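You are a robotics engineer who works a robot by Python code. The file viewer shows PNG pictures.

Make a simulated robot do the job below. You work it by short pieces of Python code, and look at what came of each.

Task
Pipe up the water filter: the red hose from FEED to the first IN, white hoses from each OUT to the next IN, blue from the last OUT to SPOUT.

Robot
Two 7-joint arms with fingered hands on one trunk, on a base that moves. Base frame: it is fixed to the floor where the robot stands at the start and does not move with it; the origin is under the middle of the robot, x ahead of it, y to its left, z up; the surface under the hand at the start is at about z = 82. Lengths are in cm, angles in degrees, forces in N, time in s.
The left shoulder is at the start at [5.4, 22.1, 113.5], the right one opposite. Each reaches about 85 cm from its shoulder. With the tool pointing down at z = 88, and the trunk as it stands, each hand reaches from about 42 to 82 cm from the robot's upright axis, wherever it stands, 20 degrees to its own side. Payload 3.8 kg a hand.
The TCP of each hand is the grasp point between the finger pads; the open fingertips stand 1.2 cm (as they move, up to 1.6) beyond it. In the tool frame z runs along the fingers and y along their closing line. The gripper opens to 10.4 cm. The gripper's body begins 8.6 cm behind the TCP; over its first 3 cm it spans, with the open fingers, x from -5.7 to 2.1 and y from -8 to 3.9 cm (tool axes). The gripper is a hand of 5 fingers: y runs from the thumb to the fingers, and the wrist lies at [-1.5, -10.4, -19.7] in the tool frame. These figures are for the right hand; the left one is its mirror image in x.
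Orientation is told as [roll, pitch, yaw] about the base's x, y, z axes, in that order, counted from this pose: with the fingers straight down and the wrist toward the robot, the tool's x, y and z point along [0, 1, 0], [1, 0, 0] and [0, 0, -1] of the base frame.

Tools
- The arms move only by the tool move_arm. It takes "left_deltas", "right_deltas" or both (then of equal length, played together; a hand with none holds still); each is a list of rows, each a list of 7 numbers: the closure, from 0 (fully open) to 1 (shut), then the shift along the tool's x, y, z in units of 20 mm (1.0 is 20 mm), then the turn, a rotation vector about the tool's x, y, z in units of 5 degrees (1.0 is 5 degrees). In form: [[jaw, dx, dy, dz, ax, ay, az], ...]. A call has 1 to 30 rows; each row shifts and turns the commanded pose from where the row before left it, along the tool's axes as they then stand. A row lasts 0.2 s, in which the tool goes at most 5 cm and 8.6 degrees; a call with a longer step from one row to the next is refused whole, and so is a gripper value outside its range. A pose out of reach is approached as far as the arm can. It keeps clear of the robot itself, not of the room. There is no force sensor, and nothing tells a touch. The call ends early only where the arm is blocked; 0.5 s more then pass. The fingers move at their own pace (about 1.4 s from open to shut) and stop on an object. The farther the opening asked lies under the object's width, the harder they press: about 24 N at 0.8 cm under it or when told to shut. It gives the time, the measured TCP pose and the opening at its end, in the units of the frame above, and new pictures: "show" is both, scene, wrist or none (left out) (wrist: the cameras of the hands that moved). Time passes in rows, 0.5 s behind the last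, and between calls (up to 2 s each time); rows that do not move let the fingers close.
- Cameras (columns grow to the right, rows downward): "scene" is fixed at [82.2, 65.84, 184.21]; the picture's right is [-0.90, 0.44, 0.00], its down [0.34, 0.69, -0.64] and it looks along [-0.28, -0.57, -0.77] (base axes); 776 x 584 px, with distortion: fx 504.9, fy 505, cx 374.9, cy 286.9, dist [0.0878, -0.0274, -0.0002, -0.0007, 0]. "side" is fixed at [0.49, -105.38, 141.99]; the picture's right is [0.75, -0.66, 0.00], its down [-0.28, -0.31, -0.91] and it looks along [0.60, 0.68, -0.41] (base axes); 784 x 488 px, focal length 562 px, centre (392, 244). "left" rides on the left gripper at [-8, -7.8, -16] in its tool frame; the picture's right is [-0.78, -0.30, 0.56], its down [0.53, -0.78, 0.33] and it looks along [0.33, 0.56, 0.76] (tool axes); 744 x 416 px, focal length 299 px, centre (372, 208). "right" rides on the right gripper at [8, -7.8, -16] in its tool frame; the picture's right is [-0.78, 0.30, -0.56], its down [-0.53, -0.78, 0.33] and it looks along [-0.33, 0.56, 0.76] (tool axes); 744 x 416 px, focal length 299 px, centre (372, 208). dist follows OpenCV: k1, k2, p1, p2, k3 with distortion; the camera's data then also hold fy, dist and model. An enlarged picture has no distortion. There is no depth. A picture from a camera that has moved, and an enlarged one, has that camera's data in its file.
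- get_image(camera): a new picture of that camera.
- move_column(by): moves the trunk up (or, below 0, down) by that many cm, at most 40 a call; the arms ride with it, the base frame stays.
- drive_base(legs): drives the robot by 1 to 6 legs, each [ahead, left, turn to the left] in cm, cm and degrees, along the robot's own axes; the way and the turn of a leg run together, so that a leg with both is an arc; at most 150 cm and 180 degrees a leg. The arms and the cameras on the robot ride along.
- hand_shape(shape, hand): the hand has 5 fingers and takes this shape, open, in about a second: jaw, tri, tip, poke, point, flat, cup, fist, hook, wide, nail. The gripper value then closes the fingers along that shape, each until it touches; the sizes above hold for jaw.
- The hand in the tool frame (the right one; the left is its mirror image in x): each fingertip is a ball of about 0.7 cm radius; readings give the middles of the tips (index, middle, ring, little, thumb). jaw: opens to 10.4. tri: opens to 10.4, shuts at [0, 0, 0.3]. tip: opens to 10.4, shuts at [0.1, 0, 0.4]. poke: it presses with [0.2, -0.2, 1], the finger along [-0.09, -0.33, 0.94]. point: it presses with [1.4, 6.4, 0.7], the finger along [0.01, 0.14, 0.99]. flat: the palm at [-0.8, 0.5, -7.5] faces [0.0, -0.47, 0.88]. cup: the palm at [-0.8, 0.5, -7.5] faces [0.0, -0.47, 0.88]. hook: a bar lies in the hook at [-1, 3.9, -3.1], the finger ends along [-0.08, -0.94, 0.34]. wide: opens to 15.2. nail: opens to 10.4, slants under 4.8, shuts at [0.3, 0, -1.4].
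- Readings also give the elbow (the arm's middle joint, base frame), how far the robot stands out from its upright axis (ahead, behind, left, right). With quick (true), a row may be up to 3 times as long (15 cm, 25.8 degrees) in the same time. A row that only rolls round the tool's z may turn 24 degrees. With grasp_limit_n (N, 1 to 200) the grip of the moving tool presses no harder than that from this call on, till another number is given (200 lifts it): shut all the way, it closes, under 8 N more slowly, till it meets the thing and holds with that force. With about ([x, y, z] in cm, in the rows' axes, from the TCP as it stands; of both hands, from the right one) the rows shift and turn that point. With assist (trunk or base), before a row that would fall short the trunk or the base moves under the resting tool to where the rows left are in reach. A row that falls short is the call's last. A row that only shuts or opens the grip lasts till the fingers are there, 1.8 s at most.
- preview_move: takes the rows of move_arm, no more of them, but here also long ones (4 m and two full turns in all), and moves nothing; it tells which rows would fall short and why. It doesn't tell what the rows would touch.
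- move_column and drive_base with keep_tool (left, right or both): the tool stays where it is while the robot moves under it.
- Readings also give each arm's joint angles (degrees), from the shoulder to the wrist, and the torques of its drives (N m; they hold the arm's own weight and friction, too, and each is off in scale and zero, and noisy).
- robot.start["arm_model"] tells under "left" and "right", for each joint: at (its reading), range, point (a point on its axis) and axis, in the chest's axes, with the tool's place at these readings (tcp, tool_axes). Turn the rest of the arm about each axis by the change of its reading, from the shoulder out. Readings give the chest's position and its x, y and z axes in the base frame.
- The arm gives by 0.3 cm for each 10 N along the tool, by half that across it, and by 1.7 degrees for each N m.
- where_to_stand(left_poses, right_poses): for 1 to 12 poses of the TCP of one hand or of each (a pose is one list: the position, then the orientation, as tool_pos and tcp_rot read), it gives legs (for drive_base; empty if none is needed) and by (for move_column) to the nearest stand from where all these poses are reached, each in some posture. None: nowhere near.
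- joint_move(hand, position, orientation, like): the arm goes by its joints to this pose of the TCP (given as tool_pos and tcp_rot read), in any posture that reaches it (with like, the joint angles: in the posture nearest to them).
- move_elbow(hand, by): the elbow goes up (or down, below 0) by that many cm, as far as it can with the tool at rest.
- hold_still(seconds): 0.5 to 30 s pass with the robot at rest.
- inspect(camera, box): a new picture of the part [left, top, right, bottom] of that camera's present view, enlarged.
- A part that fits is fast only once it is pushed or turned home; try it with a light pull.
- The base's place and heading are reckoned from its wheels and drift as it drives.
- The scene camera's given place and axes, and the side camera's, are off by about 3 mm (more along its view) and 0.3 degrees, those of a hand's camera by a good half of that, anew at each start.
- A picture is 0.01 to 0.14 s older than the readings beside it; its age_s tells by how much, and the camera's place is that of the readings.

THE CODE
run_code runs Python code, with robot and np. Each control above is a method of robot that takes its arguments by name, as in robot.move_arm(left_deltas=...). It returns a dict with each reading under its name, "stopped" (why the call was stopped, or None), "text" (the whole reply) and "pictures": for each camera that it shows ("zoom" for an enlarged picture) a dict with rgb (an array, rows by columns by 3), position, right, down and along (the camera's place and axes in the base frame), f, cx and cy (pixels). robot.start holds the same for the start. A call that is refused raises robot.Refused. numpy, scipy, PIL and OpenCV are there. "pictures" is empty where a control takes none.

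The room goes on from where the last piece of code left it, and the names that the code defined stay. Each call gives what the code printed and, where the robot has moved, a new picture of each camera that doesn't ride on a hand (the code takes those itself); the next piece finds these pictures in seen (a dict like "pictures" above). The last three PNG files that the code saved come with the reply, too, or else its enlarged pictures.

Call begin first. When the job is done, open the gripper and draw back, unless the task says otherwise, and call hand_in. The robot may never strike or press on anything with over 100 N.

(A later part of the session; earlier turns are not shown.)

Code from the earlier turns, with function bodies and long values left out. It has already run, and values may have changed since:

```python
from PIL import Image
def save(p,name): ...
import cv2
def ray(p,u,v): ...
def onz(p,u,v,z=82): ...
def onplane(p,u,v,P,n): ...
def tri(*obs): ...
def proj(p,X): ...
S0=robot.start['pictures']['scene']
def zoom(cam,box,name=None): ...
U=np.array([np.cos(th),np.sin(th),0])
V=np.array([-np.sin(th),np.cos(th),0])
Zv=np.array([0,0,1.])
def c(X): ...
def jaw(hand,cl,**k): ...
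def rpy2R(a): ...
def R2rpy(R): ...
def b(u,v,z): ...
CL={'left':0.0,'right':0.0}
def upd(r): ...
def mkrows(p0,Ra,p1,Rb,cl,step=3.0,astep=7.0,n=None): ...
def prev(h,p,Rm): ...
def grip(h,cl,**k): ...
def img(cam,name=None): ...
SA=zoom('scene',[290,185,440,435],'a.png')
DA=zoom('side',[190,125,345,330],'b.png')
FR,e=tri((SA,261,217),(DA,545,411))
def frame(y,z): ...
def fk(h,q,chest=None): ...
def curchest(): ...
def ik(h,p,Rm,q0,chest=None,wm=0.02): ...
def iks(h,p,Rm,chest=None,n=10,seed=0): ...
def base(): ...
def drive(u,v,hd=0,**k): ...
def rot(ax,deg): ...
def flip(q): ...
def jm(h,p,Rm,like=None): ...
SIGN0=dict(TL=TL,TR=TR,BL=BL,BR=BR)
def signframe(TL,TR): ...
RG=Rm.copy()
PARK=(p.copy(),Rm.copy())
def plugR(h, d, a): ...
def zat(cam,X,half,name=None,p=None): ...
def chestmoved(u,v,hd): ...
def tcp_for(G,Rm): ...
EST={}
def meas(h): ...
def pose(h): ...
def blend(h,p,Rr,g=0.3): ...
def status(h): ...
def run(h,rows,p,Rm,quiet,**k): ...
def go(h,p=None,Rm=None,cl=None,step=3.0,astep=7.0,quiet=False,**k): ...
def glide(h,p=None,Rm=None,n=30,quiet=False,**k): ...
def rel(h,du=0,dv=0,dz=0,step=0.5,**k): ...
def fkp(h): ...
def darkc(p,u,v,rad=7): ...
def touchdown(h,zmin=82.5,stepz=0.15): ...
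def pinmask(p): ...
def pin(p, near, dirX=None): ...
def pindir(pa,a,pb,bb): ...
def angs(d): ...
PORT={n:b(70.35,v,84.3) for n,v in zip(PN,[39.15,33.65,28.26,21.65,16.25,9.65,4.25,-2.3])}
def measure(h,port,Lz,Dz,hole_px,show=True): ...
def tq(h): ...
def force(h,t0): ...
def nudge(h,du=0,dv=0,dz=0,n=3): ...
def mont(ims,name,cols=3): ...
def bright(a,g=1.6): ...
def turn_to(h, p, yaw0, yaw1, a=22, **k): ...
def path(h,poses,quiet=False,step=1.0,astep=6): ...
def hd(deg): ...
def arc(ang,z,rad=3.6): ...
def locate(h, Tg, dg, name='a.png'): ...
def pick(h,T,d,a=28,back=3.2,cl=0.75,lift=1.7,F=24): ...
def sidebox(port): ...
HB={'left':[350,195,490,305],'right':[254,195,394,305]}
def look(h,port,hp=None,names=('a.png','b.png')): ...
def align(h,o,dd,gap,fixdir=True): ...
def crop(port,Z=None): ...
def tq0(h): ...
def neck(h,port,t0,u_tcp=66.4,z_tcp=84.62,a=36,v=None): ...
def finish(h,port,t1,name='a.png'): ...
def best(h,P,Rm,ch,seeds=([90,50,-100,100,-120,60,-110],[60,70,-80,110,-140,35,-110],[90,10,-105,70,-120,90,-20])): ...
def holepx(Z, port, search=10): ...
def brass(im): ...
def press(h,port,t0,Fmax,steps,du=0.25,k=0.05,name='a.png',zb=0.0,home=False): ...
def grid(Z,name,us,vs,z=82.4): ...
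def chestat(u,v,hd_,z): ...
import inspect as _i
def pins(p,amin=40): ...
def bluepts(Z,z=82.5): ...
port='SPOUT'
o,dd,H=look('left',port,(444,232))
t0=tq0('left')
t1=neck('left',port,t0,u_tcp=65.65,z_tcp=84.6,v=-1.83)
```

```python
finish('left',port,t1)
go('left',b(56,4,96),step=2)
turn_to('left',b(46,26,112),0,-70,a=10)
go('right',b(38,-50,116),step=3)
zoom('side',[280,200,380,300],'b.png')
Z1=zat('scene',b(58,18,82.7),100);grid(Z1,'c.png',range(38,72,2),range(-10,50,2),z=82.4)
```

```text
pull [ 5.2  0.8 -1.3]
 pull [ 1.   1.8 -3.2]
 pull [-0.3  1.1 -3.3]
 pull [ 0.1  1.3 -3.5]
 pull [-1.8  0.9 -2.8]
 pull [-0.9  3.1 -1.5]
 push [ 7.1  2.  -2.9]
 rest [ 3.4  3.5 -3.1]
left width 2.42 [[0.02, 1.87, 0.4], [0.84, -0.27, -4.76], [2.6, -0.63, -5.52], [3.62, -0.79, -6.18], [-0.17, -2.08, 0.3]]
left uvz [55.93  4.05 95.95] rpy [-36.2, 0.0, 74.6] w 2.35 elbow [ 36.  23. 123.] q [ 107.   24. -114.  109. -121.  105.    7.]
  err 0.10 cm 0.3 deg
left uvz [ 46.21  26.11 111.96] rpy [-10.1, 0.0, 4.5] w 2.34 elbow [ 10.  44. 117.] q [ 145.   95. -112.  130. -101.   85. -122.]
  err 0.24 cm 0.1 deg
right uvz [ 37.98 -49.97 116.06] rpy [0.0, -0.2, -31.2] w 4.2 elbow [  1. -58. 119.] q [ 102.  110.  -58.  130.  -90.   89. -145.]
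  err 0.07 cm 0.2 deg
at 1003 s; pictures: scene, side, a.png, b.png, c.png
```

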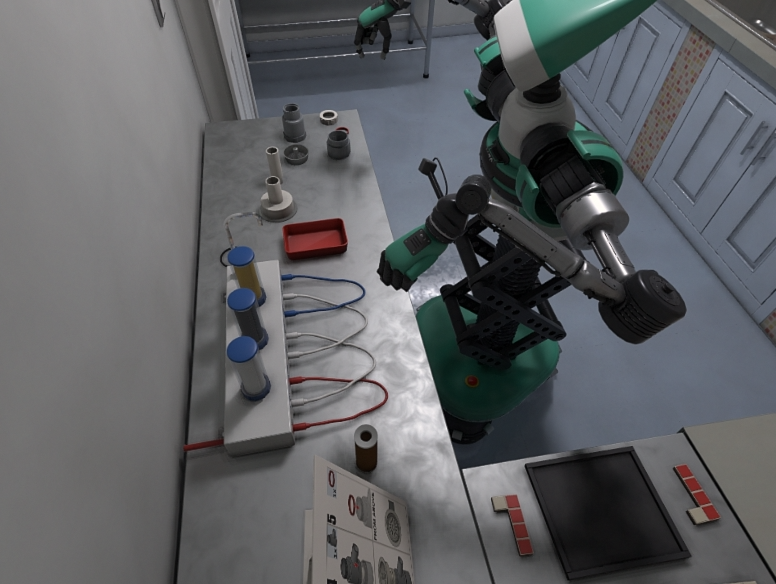

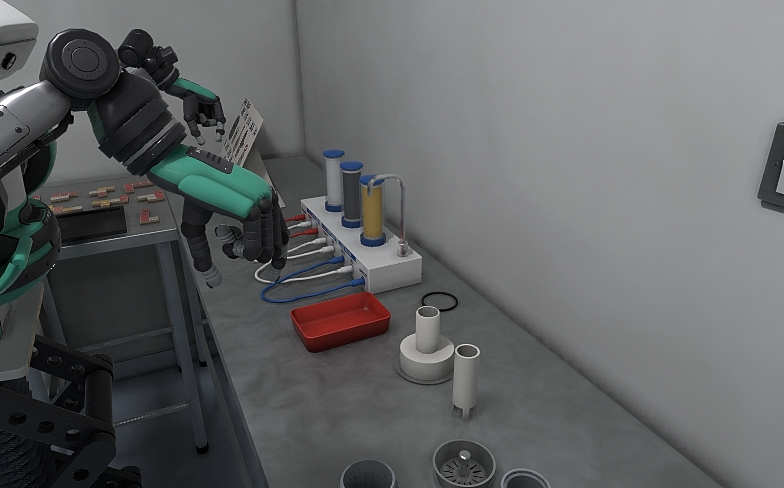

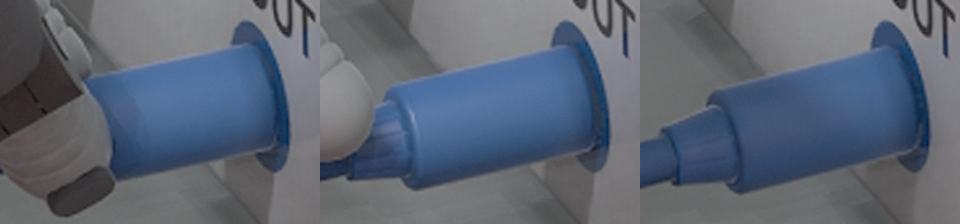

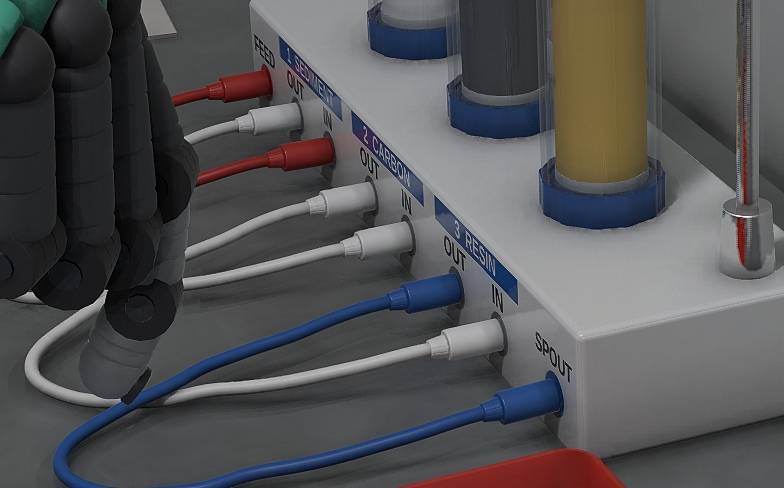

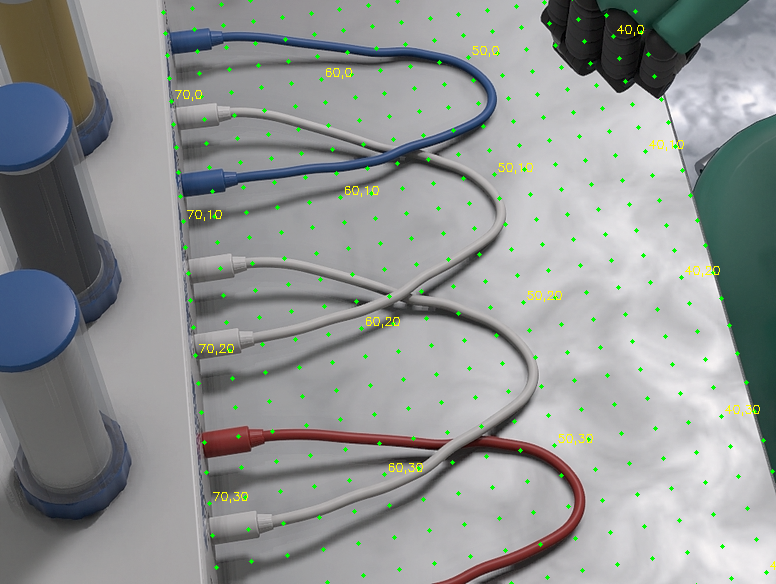

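```python
go('right',b(34,-40,128),step=3)
zoom('side',[190,85,310,235],'a.png')
zoom('scene',[280,430,440,583],'b.png')
print(SIGN0);print(PARK, RG)
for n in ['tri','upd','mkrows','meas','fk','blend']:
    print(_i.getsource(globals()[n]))
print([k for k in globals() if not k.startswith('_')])
```

```text
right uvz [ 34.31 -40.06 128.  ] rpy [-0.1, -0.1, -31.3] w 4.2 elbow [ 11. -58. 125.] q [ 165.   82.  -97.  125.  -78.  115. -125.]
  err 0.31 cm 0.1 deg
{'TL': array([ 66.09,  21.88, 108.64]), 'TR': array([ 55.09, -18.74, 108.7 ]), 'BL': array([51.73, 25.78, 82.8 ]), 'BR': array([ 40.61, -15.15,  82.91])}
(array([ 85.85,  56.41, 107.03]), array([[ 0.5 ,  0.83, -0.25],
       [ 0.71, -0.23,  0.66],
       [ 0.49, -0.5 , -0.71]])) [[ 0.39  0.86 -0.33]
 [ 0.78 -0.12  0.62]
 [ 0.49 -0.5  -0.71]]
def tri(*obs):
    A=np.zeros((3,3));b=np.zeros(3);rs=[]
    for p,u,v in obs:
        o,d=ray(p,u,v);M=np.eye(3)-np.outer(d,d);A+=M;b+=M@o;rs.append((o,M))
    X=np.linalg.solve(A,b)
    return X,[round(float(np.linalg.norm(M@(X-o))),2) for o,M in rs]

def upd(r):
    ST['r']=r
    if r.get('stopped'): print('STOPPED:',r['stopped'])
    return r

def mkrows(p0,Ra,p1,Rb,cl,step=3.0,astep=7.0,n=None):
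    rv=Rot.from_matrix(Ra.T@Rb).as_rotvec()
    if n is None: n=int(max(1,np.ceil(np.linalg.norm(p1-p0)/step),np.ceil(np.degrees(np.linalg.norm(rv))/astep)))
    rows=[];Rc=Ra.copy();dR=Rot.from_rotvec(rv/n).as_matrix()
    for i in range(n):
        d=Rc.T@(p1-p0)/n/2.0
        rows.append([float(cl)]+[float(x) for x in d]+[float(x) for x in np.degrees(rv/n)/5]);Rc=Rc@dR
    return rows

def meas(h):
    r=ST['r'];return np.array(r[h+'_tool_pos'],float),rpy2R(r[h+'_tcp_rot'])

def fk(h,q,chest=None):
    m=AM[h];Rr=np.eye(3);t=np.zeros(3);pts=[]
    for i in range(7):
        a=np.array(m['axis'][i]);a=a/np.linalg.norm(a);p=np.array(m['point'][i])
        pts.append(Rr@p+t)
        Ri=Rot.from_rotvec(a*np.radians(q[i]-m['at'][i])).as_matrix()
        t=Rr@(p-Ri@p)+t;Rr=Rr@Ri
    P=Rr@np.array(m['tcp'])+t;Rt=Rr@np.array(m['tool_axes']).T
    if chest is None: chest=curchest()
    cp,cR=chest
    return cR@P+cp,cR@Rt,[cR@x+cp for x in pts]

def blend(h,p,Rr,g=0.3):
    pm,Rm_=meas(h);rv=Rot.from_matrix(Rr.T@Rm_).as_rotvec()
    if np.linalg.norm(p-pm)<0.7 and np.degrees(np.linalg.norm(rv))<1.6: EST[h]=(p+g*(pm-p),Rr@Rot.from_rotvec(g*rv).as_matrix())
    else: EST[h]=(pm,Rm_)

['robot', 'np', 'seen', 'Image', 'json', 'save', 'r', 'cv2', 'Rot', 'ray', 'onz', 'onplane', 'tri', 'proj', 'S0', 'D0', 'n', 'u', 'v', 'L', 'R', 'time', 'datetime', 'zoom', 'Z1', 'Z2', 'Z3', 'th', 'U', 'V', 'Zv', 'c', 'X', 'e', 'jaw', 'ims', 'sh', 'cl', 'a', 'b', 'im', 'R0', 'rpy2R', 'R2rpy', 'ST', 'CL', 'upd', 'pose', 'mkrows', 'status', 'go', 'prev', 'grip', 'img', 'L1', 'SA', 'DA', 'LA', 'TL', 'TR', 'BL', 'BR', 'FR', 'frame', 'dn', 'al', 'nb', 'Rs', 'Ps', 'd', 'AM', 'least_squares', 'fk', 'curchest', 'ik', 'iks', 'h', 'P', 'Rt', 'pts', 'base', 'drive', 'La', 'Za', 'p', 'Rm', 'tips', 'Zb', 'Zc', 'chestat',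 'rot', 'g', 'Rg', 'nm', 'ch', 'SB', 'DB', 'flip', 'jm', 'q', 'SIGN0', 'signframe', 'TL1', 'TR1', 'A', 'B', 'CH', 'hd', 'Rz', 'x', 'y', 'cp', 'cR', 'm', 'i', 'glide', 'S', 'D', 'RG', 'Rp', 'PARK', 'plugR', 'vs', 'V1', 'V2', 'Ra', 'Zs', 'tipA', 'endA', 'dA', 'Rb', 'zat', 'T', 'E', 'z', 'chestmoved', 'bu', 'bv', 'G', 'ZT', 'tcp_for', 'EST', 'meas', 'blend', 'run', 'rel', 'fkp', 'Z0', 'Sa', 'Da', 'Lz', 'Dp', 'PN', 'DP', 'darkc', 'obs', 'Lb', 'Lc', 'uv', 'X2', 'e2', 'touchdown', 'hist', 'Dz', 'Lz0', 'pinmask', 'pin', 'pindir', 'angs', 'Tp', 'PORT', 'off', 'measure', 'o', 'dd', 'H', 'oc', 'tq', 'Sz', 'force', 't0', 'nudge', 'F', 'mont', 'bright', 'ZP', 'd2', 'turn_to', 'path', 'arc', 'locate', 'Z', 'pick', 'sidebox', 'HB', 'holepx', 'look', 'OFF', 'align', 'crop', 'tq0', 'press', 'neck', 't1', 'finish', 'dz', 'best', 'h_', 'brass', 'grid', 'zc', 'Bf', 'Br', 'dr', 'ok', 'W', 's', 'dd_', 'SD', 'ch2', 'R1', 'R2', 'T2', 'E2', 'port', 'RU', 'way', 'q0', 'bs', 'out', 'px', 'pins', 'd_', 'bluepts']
at 1006 s; pictures: scene, side, a.png, b.png
```

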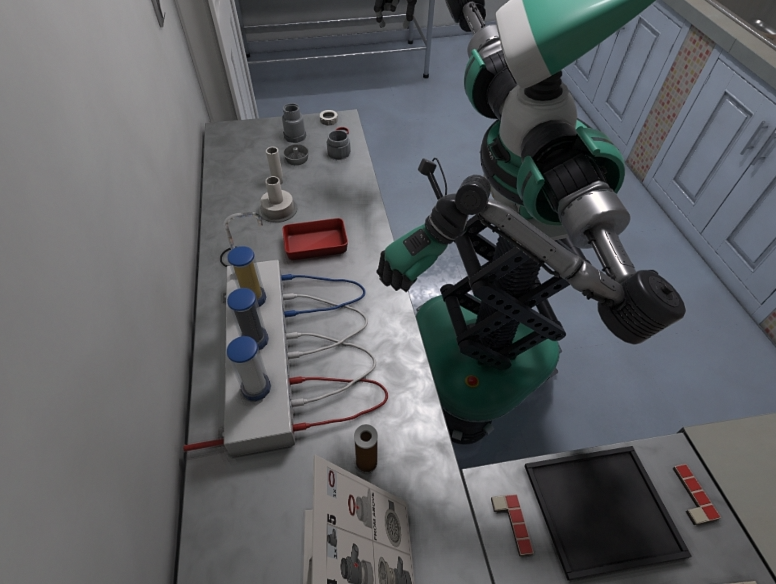

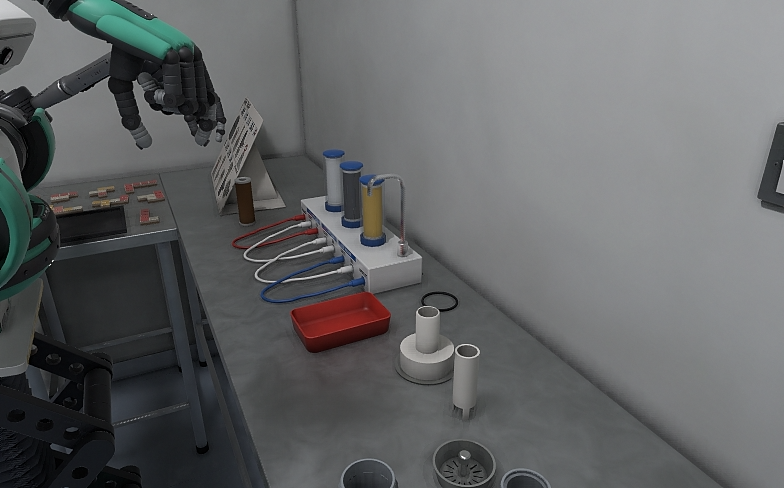

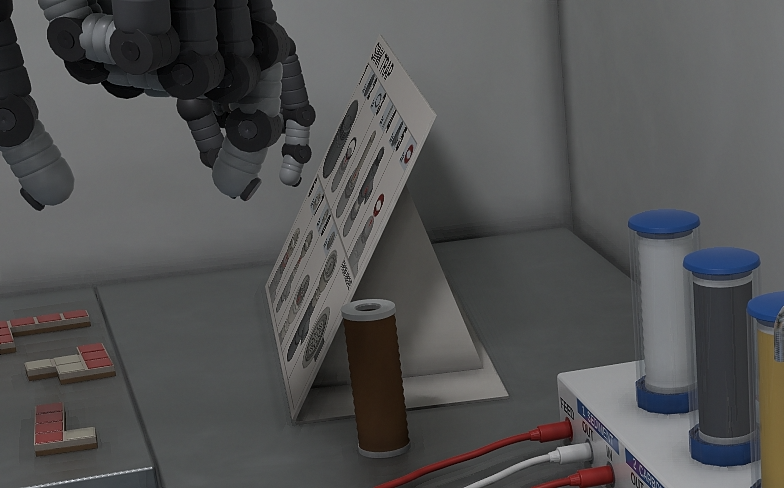

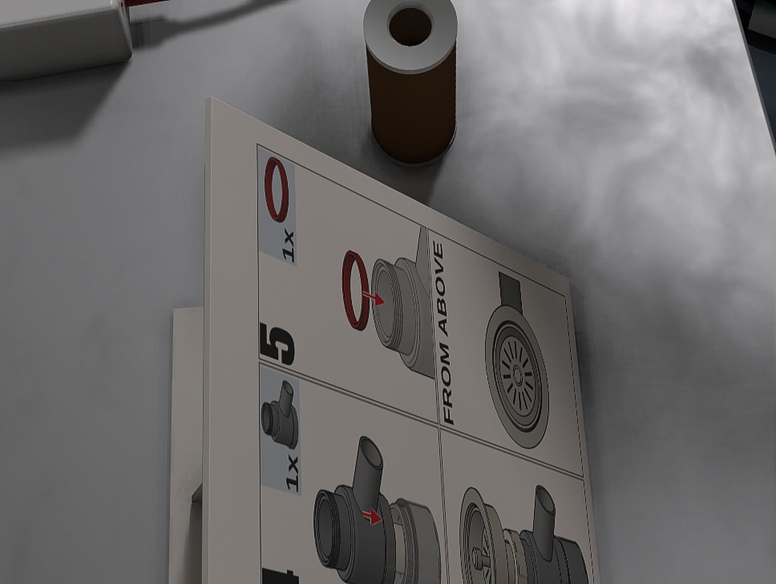

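```python
Image.fromarray(bright(DA['rgb'],1.3)).save('a.png');Image.fromarray(bright(SA['rgb'],1.3)).save('b.png');Image.fromarray(S0['rgb']).save('c.png')
print({k:c(v) for k,v in SIGN0.items()}, c(FR), c(PARK[0]))
```

```text
{'TL': array([ 57.9 ,  38.65, 108.64]), 'TR': array([ 58.09,  -3.44, 108.7 ]), 'BL': array([43.03, 38.59, 82.8 ]), 'BR': array([43.18, -3.82, 82.91])} [62.26 -3.44 82.66] [ 67.79  77.18 107.03]
at 1006 s; pictures: a.png, b.png, c.png
```

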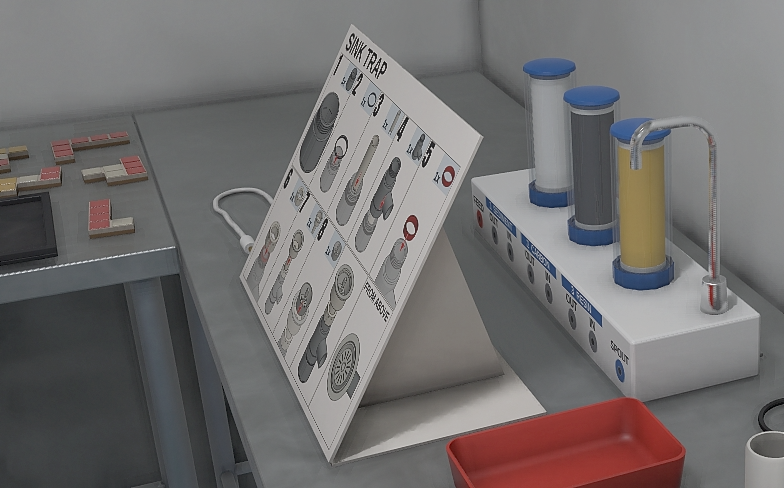

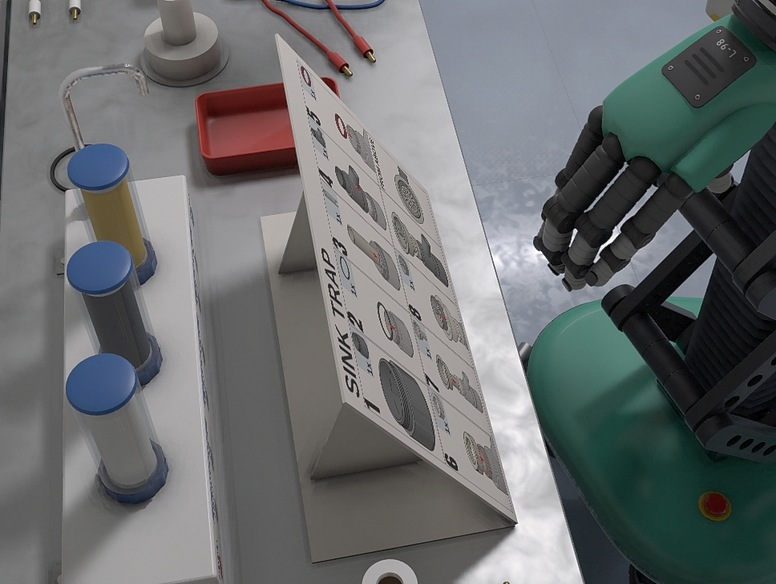

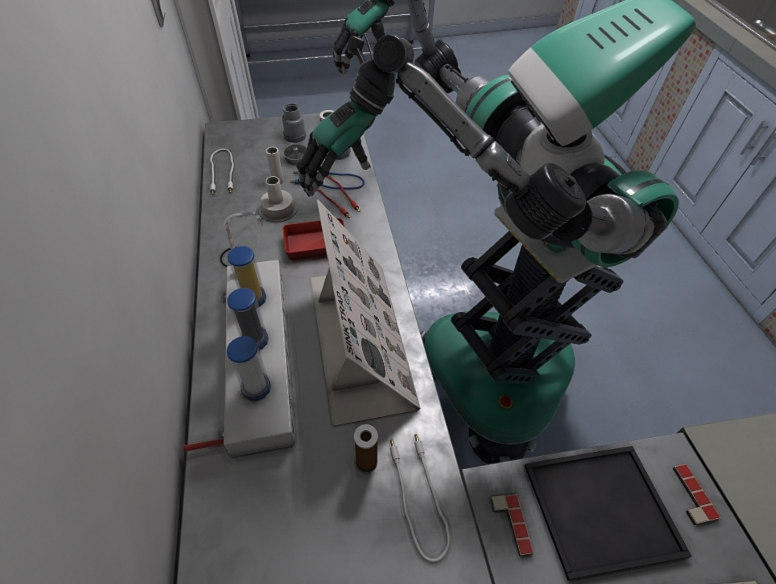

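```python
Dz=zoom('side',[190,85,310,235]);Sz=zoom('scene',[280,430,440,583])
TRn,e=tri((Dz,436,117),(Sz,208,98));print('TR',c(TRn),e)
TLn=onz(Dz,381,35,TRn[2]);print('TL by height',c(TLn),np.linalg.norm(TLn-TRn))
BRn,e=tri((Dz,293,422),(Sz,570,276));print('BR',c(BRn),e)
FRn,e=tri((Dz,509,396),(Sz,173,308));print('FR',c(FRn),e)
print('top edge in scene',c(onz(Sz,207,583,TRn[2])),'rear edge',c(onz(Sz,168,583,FRn[2])))
print(c(PARK[0]),R2rpy(PARK[1]),R2rpy(RG))
al,dn,nb=signframe(SIGN0['TL'].copy(),SIGN0['TR'].copy());print('RG in sign frame (cols x,y,z; rows al,dn,nb)');print(np.round(np.array([al,dn,nb])@RG,2))
print(np.round(np.array([U,V,Zv])@PARK[1],2));print(np.round(np.array([U,V,Zv])@RG,2))
```

```text
TR [ 65.27  54.49 108.41] [0.06, 0.06]
TL by height [ 70.35  96.85 108.41] 42.65751260851014
BR [50.22 56.12 82.5 ] [0.21, 0.21]
FR [69.36 53.96 82.48] [0.13, 0.13]
top edge in scene [ 67.12  70.91 108.41] rear edge [70.66 65.66 82.48]
[ 67.79  77.18 107.03] [ 34.8  30.3 -15.6] [34.8 30.1 -7.7]
RG in sign frame (cols x,y,z; rows al,dn,nb)
[[ 0.85  0.11  0.51]
 [-0.52  0.01  0.86]
 [-0.09  0.99 -0.06]]
[[ 0.29  0.86 -0.41]
 [ 0.82 -0.    0.57]
 [ 0.49 -0.5  -0.71]]
[[ 0.17  0.86 -0.48]
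 [ 0.85  0.12  0.51]
 [ 0.49 -0.5  -0.71]]
at 1006 s; pictures: 1282_zoom.png, 1283_zoom.png
```

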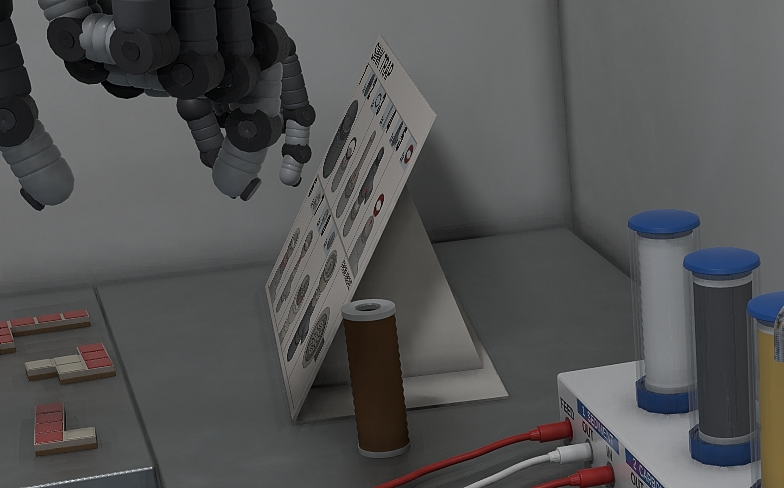

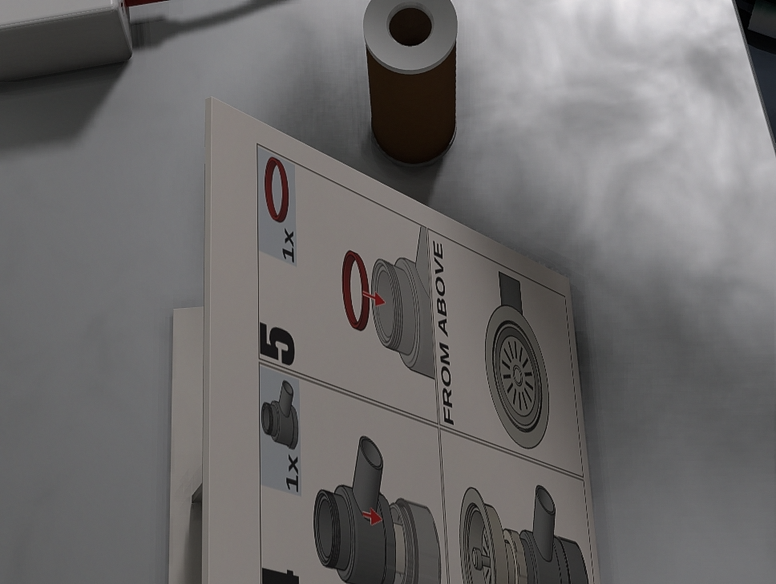

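```python
def signgrip(Tc,yaw,depth=3.2,sl=35):
    al=hd(90+yaw);hn=np.cross(al,Zv);dn=-hn*0.5-Zv*0.866;nb=hn*0.866-Zv*0.5;s=np.radians(sl)
    z=dn*np.cos(s)+al*np.sin(s);return Tc+dn*depth,np.column_stack([np.cross(nb,z),nb,z])
Pg,Rg1=signgrip(b(67.6,75.4,108.45),-6.4);Pe,Re=signgrip(b(56.5,17.6,108.9),0)
print(c(Pg),R2rpy(Rg1),c(Pe),R2rpy(Re))
way=[(Pg-Rg1[:,2]*9,Rg1),(Pg,Rg1),(b(59.5,76,109),Rg1),(b(57,72,126),Rg1),(b(52,45,126),Re),(b(50,17.6,126),Re),(b(49,17.6,109),Re),(Pe,Re),(Pe-Re[:,2]*9,Re)]
for bs in [(6.5,17.5,-15),(6.5,17.5,0),(2,17.5,-15),(2,17.5,0),(0,17.5,10),(6.5,17.5,-25)]:
  for z in (135.7,):
    ch=chestat(bs[0],bs[1],bs[2],z)
    for q0,e,m in iks('left',Pg,Rg1,ch,n=8)[:3]:
        q=q0.copy();out=[]
        for P,Rm in way:
            q,e,m=ik('left',P,Rm,q,ch);out.append('%.1f/%d'%(e,m))
        print(bs,z,np.round(q0).astype(int),' '.join(out))
```

```text
[ 66.01  75.58 105.68] [ 35.   30.  -21.8] [ 54.9   17.6  106.13] [ 35.   30.  -15.4]
(6.5, 17.5, -15) 135.7 [ 62  19  64  50 -55 -67 -70] 0.0/35 0.0/41 0.0/32 0.0/23 0.0/0 12.6/0 3.5/0 0.0/0 0.4/0
(6.5, 17.5, -15) 135.7 [ 45  60 -29  50  37 -74 -30] 0.0/36 0.0/47 0.0/44 0.0/18 0.0/3 0.0/12 0.0/20 0.0/20 0.0/15
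(6.5, 17.5, -15) 135.7 [ 51  26  44  50 -33 -75 -62] 0.0/36 0.0/41 0.0/32 0.0/23 0.0/0 12.6/0 3.5/0 0.0/0 0.4/0
(6.5, 17.5, -25) 135.7 [  9  82 -16  61  58 -67 -20] 0.0/38 0.0/52 0.0/41 0.0/29 0.0/23 0.0/0 2.3/0 4.2/0 6.7/0
(6.5, 17.5, -25) 135.7 [ 60  23  76  61 -56 -68 -79] 0.0/39 0.0/46 0.0/39 0.0/30 0.0/2 11.7/0 3.2/0 0.0/0 0.7/0
(6.5, 17.5, -25) 135.7 [78 22 96 61 98 53 94] 0.0/38 0.0/45 0.0/39 0.0/29 0.0/3 11.7/0 3.2/0 0.0/1 0.8/0
at 1006 s; pictures: none, as the robot has not moved
```

```python
print(curchest()[0])
upd(robot.move_column(by=float(135.7-curchest()[0][2])));EST.clear();status('left');status('right')
drive(4.5,12,-15);drive(6.5,17.5,-15);EST.clear()
upd(robot.hand_shape(shape='tri',hand='left'));grip('left',0.35,grasp_limit_n=200)
status('left');print(curchest()[0])
Pm=b(54,56,128)
for q,e,m in iks('left',Pm,Rg1,None,n=14): print(np.round(q),round(m))
```

```text
[  2.37  -8.82 119.  ]
left uvz [ 46.13  25.98 128.47] rpy [-10.1, 0.1, 4.6] w 2.34 elbow [  8.  43. 137.] q [ 109.   91.  -86.  126. -102.   80. -121.]
right uvz [ 34.12 -40.06 144.59] rpy [-0.1, 0.0, -31.3] w 4.2 elbow [ 11. -58. 141.] q [ 128.   80.  -69.  123.  -84.  116. -125.]
base (array([ 4.52, 12.27]), np.float64(-15.600000000000001)) [45.8, 32.4, 58.0, 57.3]
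base (array([ 6.6, 17.5]), np.float64(-14.900000000000002)) [45.8, 32.4, 57.8, 57.5]
left width 6.72 [[-0.9, 4.03, 0.44], [0.9, 3.93, 0.46], [2.6, -0.63, -5.52], [3.62, -0.79, -6.18], [-0.06, -3.99, 0.41]]
left uvz [ 55.49  39.63 128.74] rpy [-10.1, -0.2, -10.2] w 6.72 elbow [ 24.  66. 137.] q [ 109.   90.  -86.  125. -102.   80. -122.]
[  8.57  16.59 135.64]
[ -3. 120.   7. 108.  89. -86.  10.] 27
[  64.  -13.   41.  108.  -72. -106.  -86.] 9
[ 66. -15.  42. 108. 106. 104.  93.] 8
[ 108.   82.  -89.  108.   67. -111.    5.] 4
[146. -21. 130. 108.  29.  41. 119.] 2
[ 143.  -23.  127.  108. -146.  -42.  -65.] 0
[ 160.   77. -147.  108. -104.  102. -172.] 0
at 1016 s; pictures: scene, side
```

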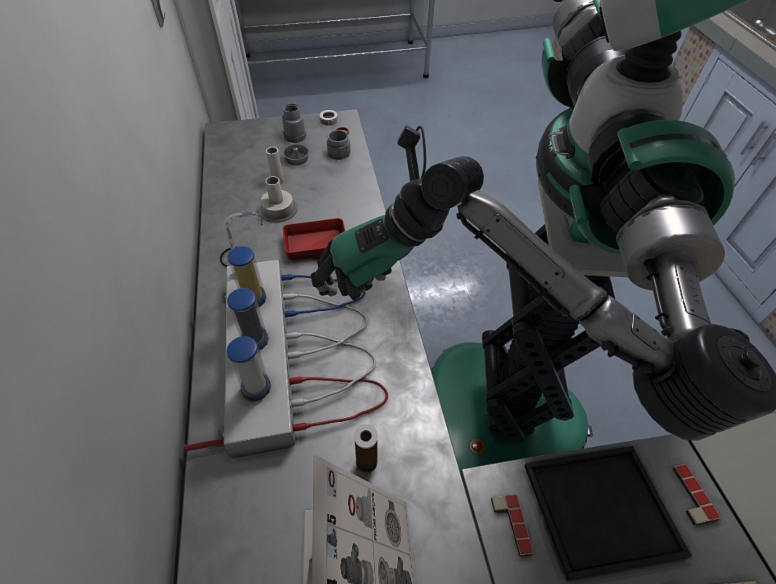

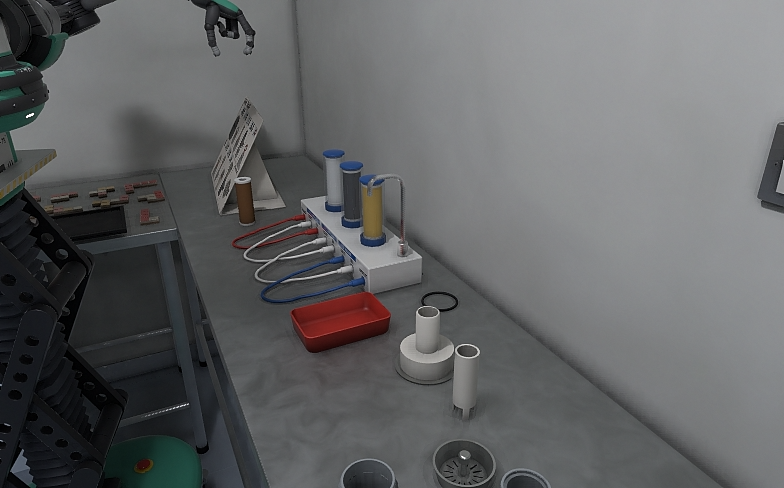

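```python
jm('left',b(54,56,130),Rg1,[20,100,-10,108,70,-90,0]);EST.clear()
def prevpath(h,way):
    p0,Ra=pose(h);rows=[]
    for p,Rm in way: rows+=mkrows(p0,Ra,p,Rm,CL[h],14,20);p0,Ra=p,Rm
    print(len(rows));return robot.preview_move(**{h+'_deltas':rows})['text']
print(prevpath('left',way))
```

```text
left uvz [ 53.96  56.1  130.06] rpy [34.9, 29.9, -21.9] w 6.94 elbow [ 23.  62. 151.] q [ -2. 122.   7. 106.  92. -87.   8.]
14
left hand would fall short: row 10, 11, 12, 13, 14 (row 10: joint 1, 2, 6 at its end (1 is at the shoulder); short by 6.6 cm and 0.0 degrees; another posture of the arm reaches the last pose; with assist the robot looks for a place from which the rows are in reach)
left fingertips at the last pose, as now bent (base frame): [[62.7, -5.0, 109.6], [63.6, -3.7, 110.5], [61.8, -5.3, 117.8], [62.4, -5.0, 118.9], [56.2, -2.5, 114.3]]
at 1021 s; pictures: scene, side
```

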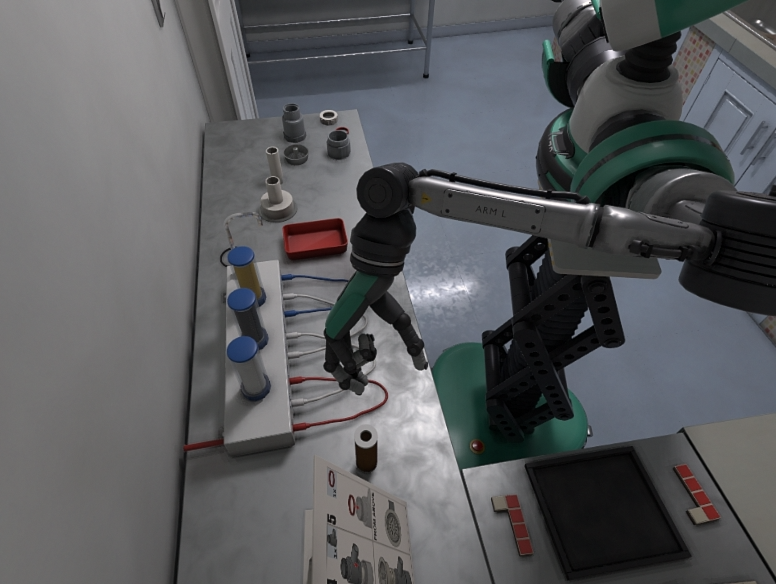

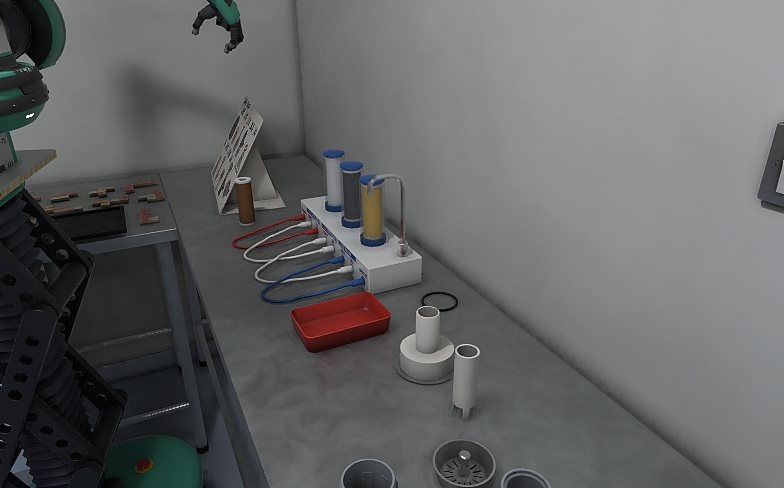

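```python
way1=[(Pg-Rg1[:,2]*9,Rg1),(Pg,Rg1),(b(59.5,76,109),Rg1),(b(57,72,126),Rg1),(b(54,48,126),Re)]
print(prevpath('left',way1)[:200])
way2=[(b(54,48,126),Re),(b(51,32,126),Re),(b(49,17.6,126),Re),(b(49,17.6,109),Re),(Pe,Re),(Pe-Re[:,2]*9,Re)]
for bs in [(4,-10,-15),(0,-10,-15),(0,-15,-15),(-3,-12,-15),(2,-20,-15),(0,-15,-5)]:
    ch=chestmoved(*bs);q=np.array([-10,125,10,112,95,-80,5.]);out=[]
    for P,Rm in way2:
        q,e,m=ik('left',P,Rm,q,ch);out.append('%.1f/%d'%(e,m))
    print(bs,' '.join(out),np.round(q))
```

```text
8
every row is in reach
left fingertips at the last pose, as now bent (base frame): [[67.7, 30.5, 123.1], [68.6, 31.8, 124.0], [66.8, 30.1, 131.4], [67.4, 30.5, 132.5], [61.2, 33.0, 127.8]]
(4, -10, -15) 0.0/35 0.0/28 0.0/20 0.0/19 0.0/9 0.0/7 [-58. 140.  39.  90.  89. -78.  37.]
(0, -10, -15) 0.0/32 0.0/27 0.0/17 0.0/16 0.0/4 0.0/2 [-64. 143.  42.  78.  91. -78.  30.]
(0, -15, -15) 0.0/33 0.0/30 0.0/22 0.0/22 0.0/7 0.0/6 [-60. 139.  36.  80.  90. -74.  27.]
(-3, -12, -15) 0.0/27 0.0/26 0.0/17 0.0/13 0.0/1 0.0/0 [-66. 146.  40.  68.  94. -75.  23.]
(2, -20, -15) 0.0/35 0.0/32 0.0/26 0.0/31 0.0/15 0.0/13 [-53. 132.  29.  86.  88. -72.  25.]
(0, -15, -5) 0.0/11 0.0/20 0.0/12 0.0/8 0.4/0 2.3/0 [-66. 147.  46.  75.  88. -74.  24.]
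at 1021 s; pictures: scene, side
```

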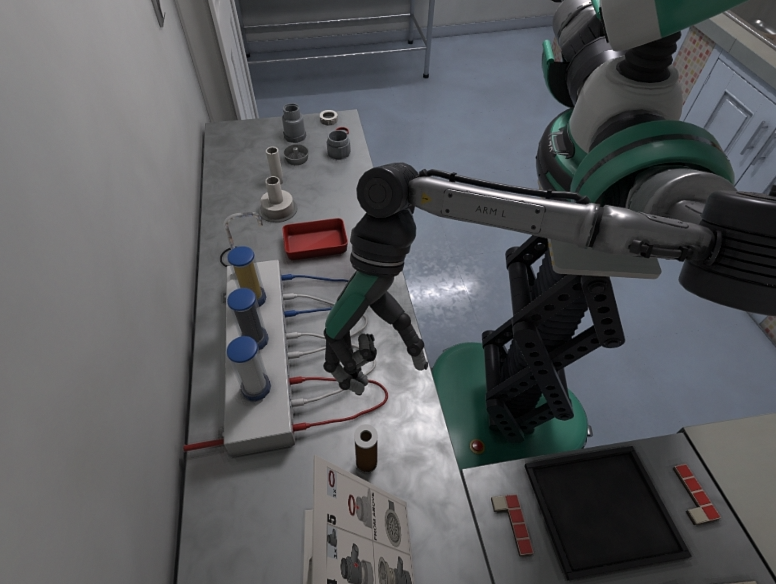

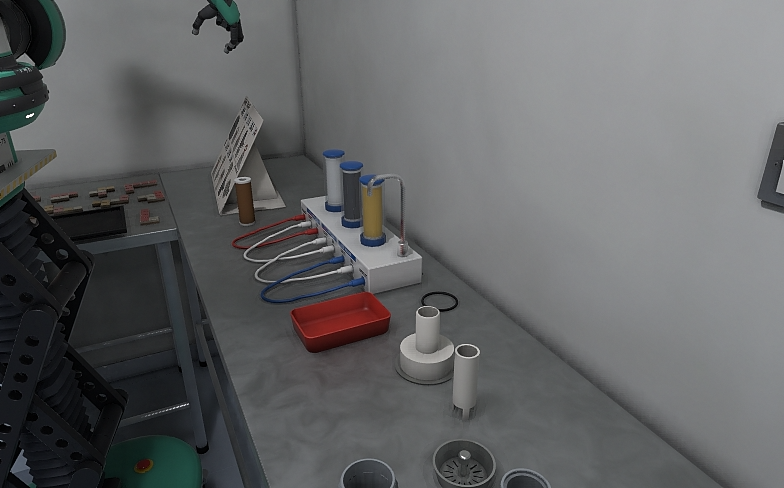

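```python
go('left',Pg-Rg1[:,2]*16,Rg1,step=2.5)
go('left',Pg-Rg1[:,2]*8,Rg1,step=2)
Lz=img('left');im=Lz['rgb'].copy()
Tc=b(67.6,75.4,108.45)
for s in range(-20,21,4):
    x=proj(Lz,Tc+hd(83.6)*s);cv2.circle(im,(int(round(x[0])),int(round(x[1]))),2,(0,255,0),-1)
Image.fromarray(im).save('a.png');zoom('side',[190,60,310,180],'b.png')
```

```text
left uvz [ 71.63  65.63 116.94] rpy [34.9, 30.0, -22.2] w 6.94 elbow [ 37.  53. 144.] q [-61. 133.  26.  49. 104. -63. -16.]
  err 0.19 cm 0.4 deg
left uvz [ 68.8   70.67 111.36] rpy [35.1, 30.0, -21.7] w 6.94 elbow [ 36.  56. 142.] q [-63. 126.  24.  52. 101. -55. -15.]
  err 0.05 cm 0.1 deg
at 1026 s; pictures: scene, side, a.png, b.png
```

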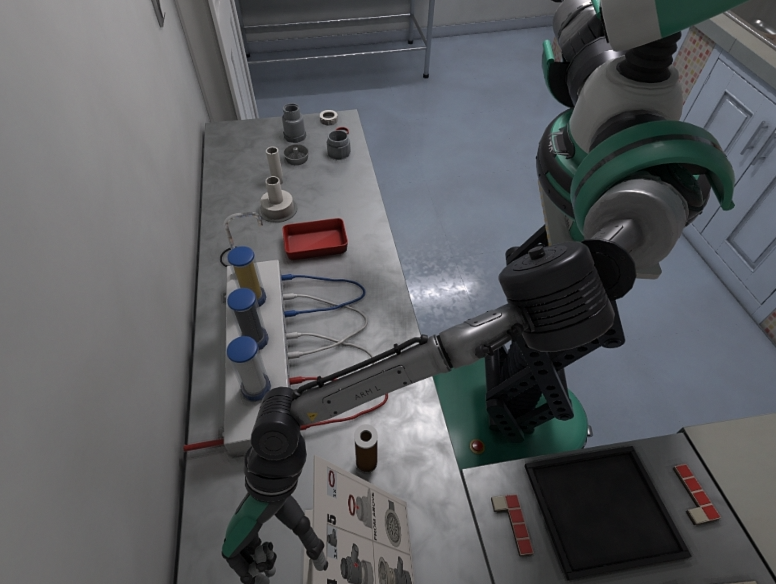

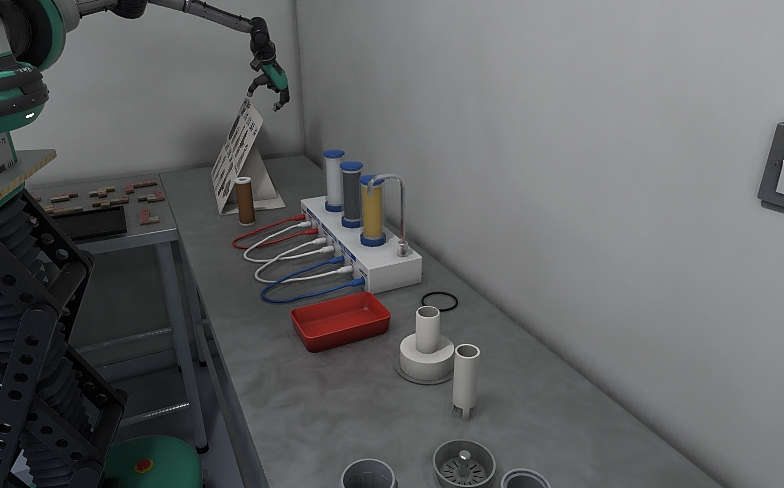

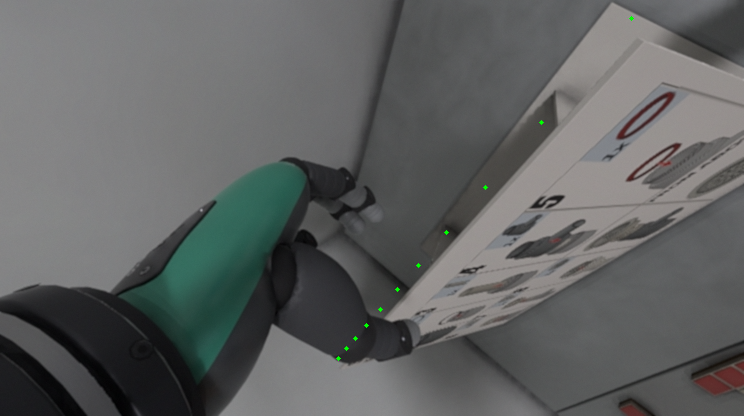

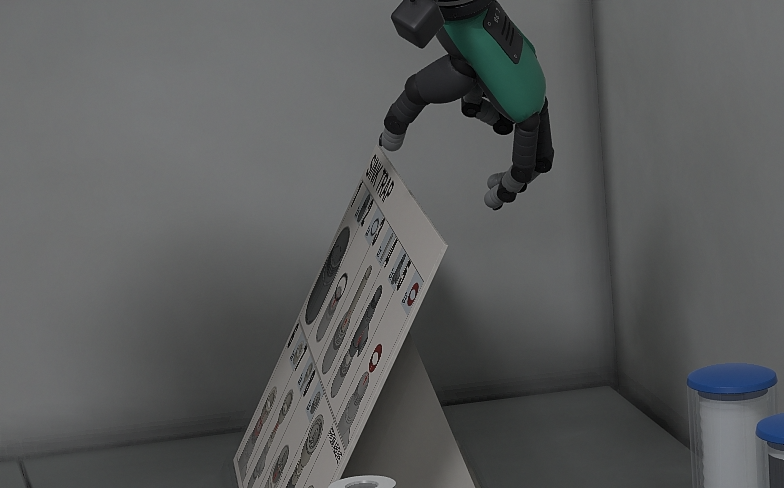

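```python
Za=zoom('left',[480,0,744,148]);Image.fromarray(bright(Za['rgb'],1.2)).save('a.png')
for px in [(639,39),(560,131),(480,219),(388,318)]: print(px,c(onz(Lz,*px,108.55)))
print('FR',c(onz(Lz,613,2,82.4)),'true',c(FRn))
upd(robot.move_elbow(hand='left',by=-9));status('left')
L2=img('left','b.png')
```

```text
(639, 39) [ 64.8   55.93 108.55]
(560, 131) [ 65.02  59.44 108.55]
(480, 219) [ 65.56  65.19 108.55]
(388, 318) [ 67.    79.39 108.55]
FR [68.77 55.44 82.4 ] true [69.36 53.96 82.48]
left uvz [ 68.81  70.68 111.35] rpy [35.1, 30.0, -21.7] w 6.94 elbow [ 36.  57. 141.] q [-64. 124.  28.  53.  97. -57. -15.]
at 1026 s; pictures: scene, side, a.png, b.png
```

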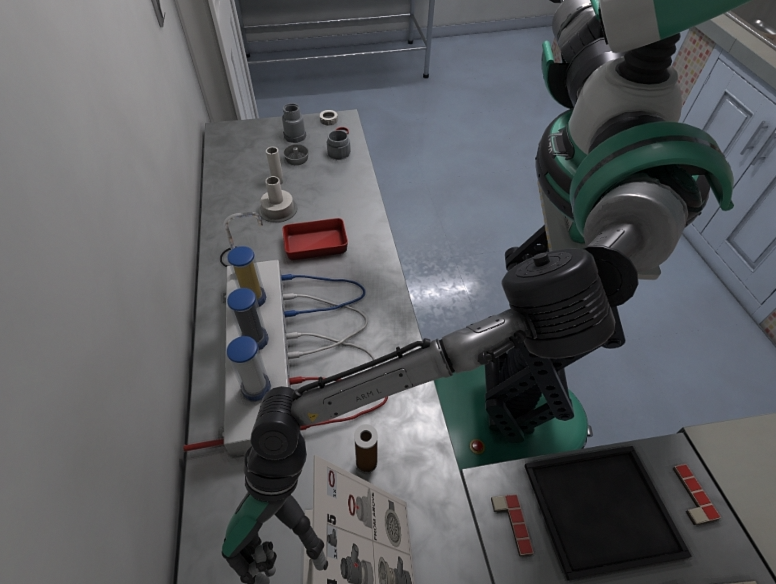

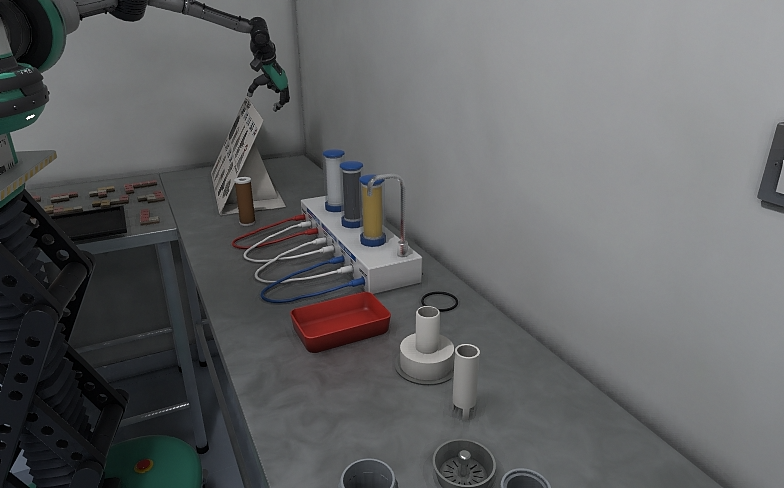

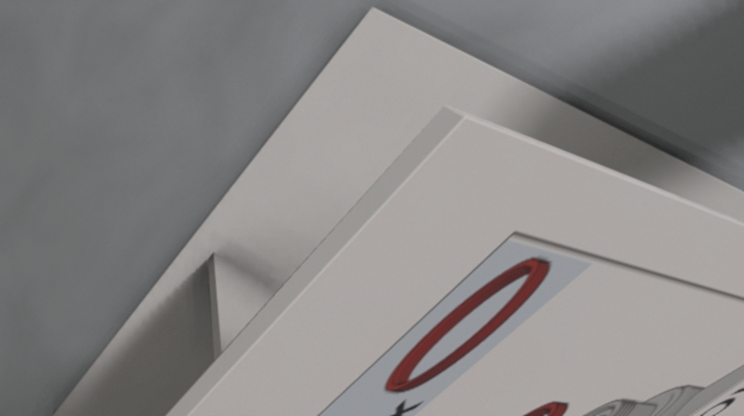

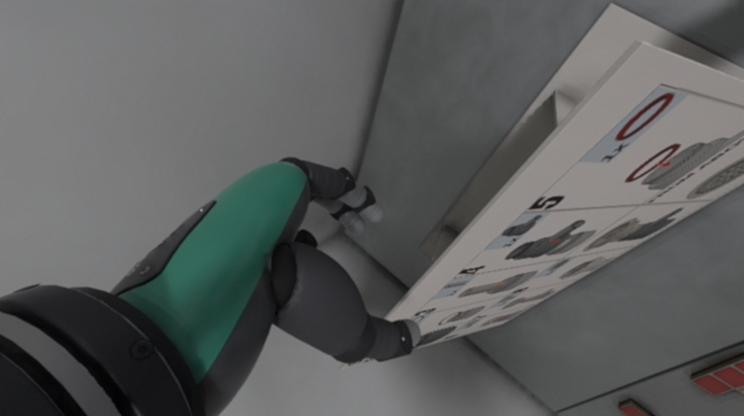

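```python
Pg,Rg1=signgrip(b(67.05,76.9,108.5),-6.0,depth=3.4)
way1=[(Pg-Rg1[:,2]*7,Rg1),(Pg,Rg1),(b(59.5,77.5,109),Rg1),(b(57,73,126),Rg1),(b(54,48,126),Re)]
print(prevpath('left',way1)[:200])
go('left',Pg-Rg1[:,2]*7,Rg1,step=1.5)
go('left',Pg,Rg1,step=1.0)
img('left','a.png');zoom('side',[210,70,300,160],'b.png');tq('left')
```

```text
7
every row is in reach
left fingertips at the last pose, as now bent (base frame): [[67.7, 30.5, 123.1], [68.6, 31.8, 124.0], [66.8, 30.2, 131.4], [67.4, 30.5, 132.5], [61.2, 33.0, 127.8]]
left uvz [ 67.86  72.82 110.59] rpy [35.0, 30.0, -21.3] w 6.94 elbow [ 35.  57. 141.] q [-64. 123.  26.  52.  99. -54. -17.]
  err 0.10 cm 0.1 deg
left uvz [ 65.37  77.19 105.62] rpy [35.1, 30.0, -21.2] w 6.94 elbow [ 36.  57. 139.] q [-67. 124.  13.  49. 112. -43. -22.]
  err 0.13 cm 0.2 deg
  tq [12.59, 4.74, 2.26, -5.57, -0.22, 0.55, 0.15] tips [-0.89, 4.11, 0.35] [0.02, -4.27, 0.2] w 6.94
at 1029 s; pictures: scene, side, a.png, b.png
```

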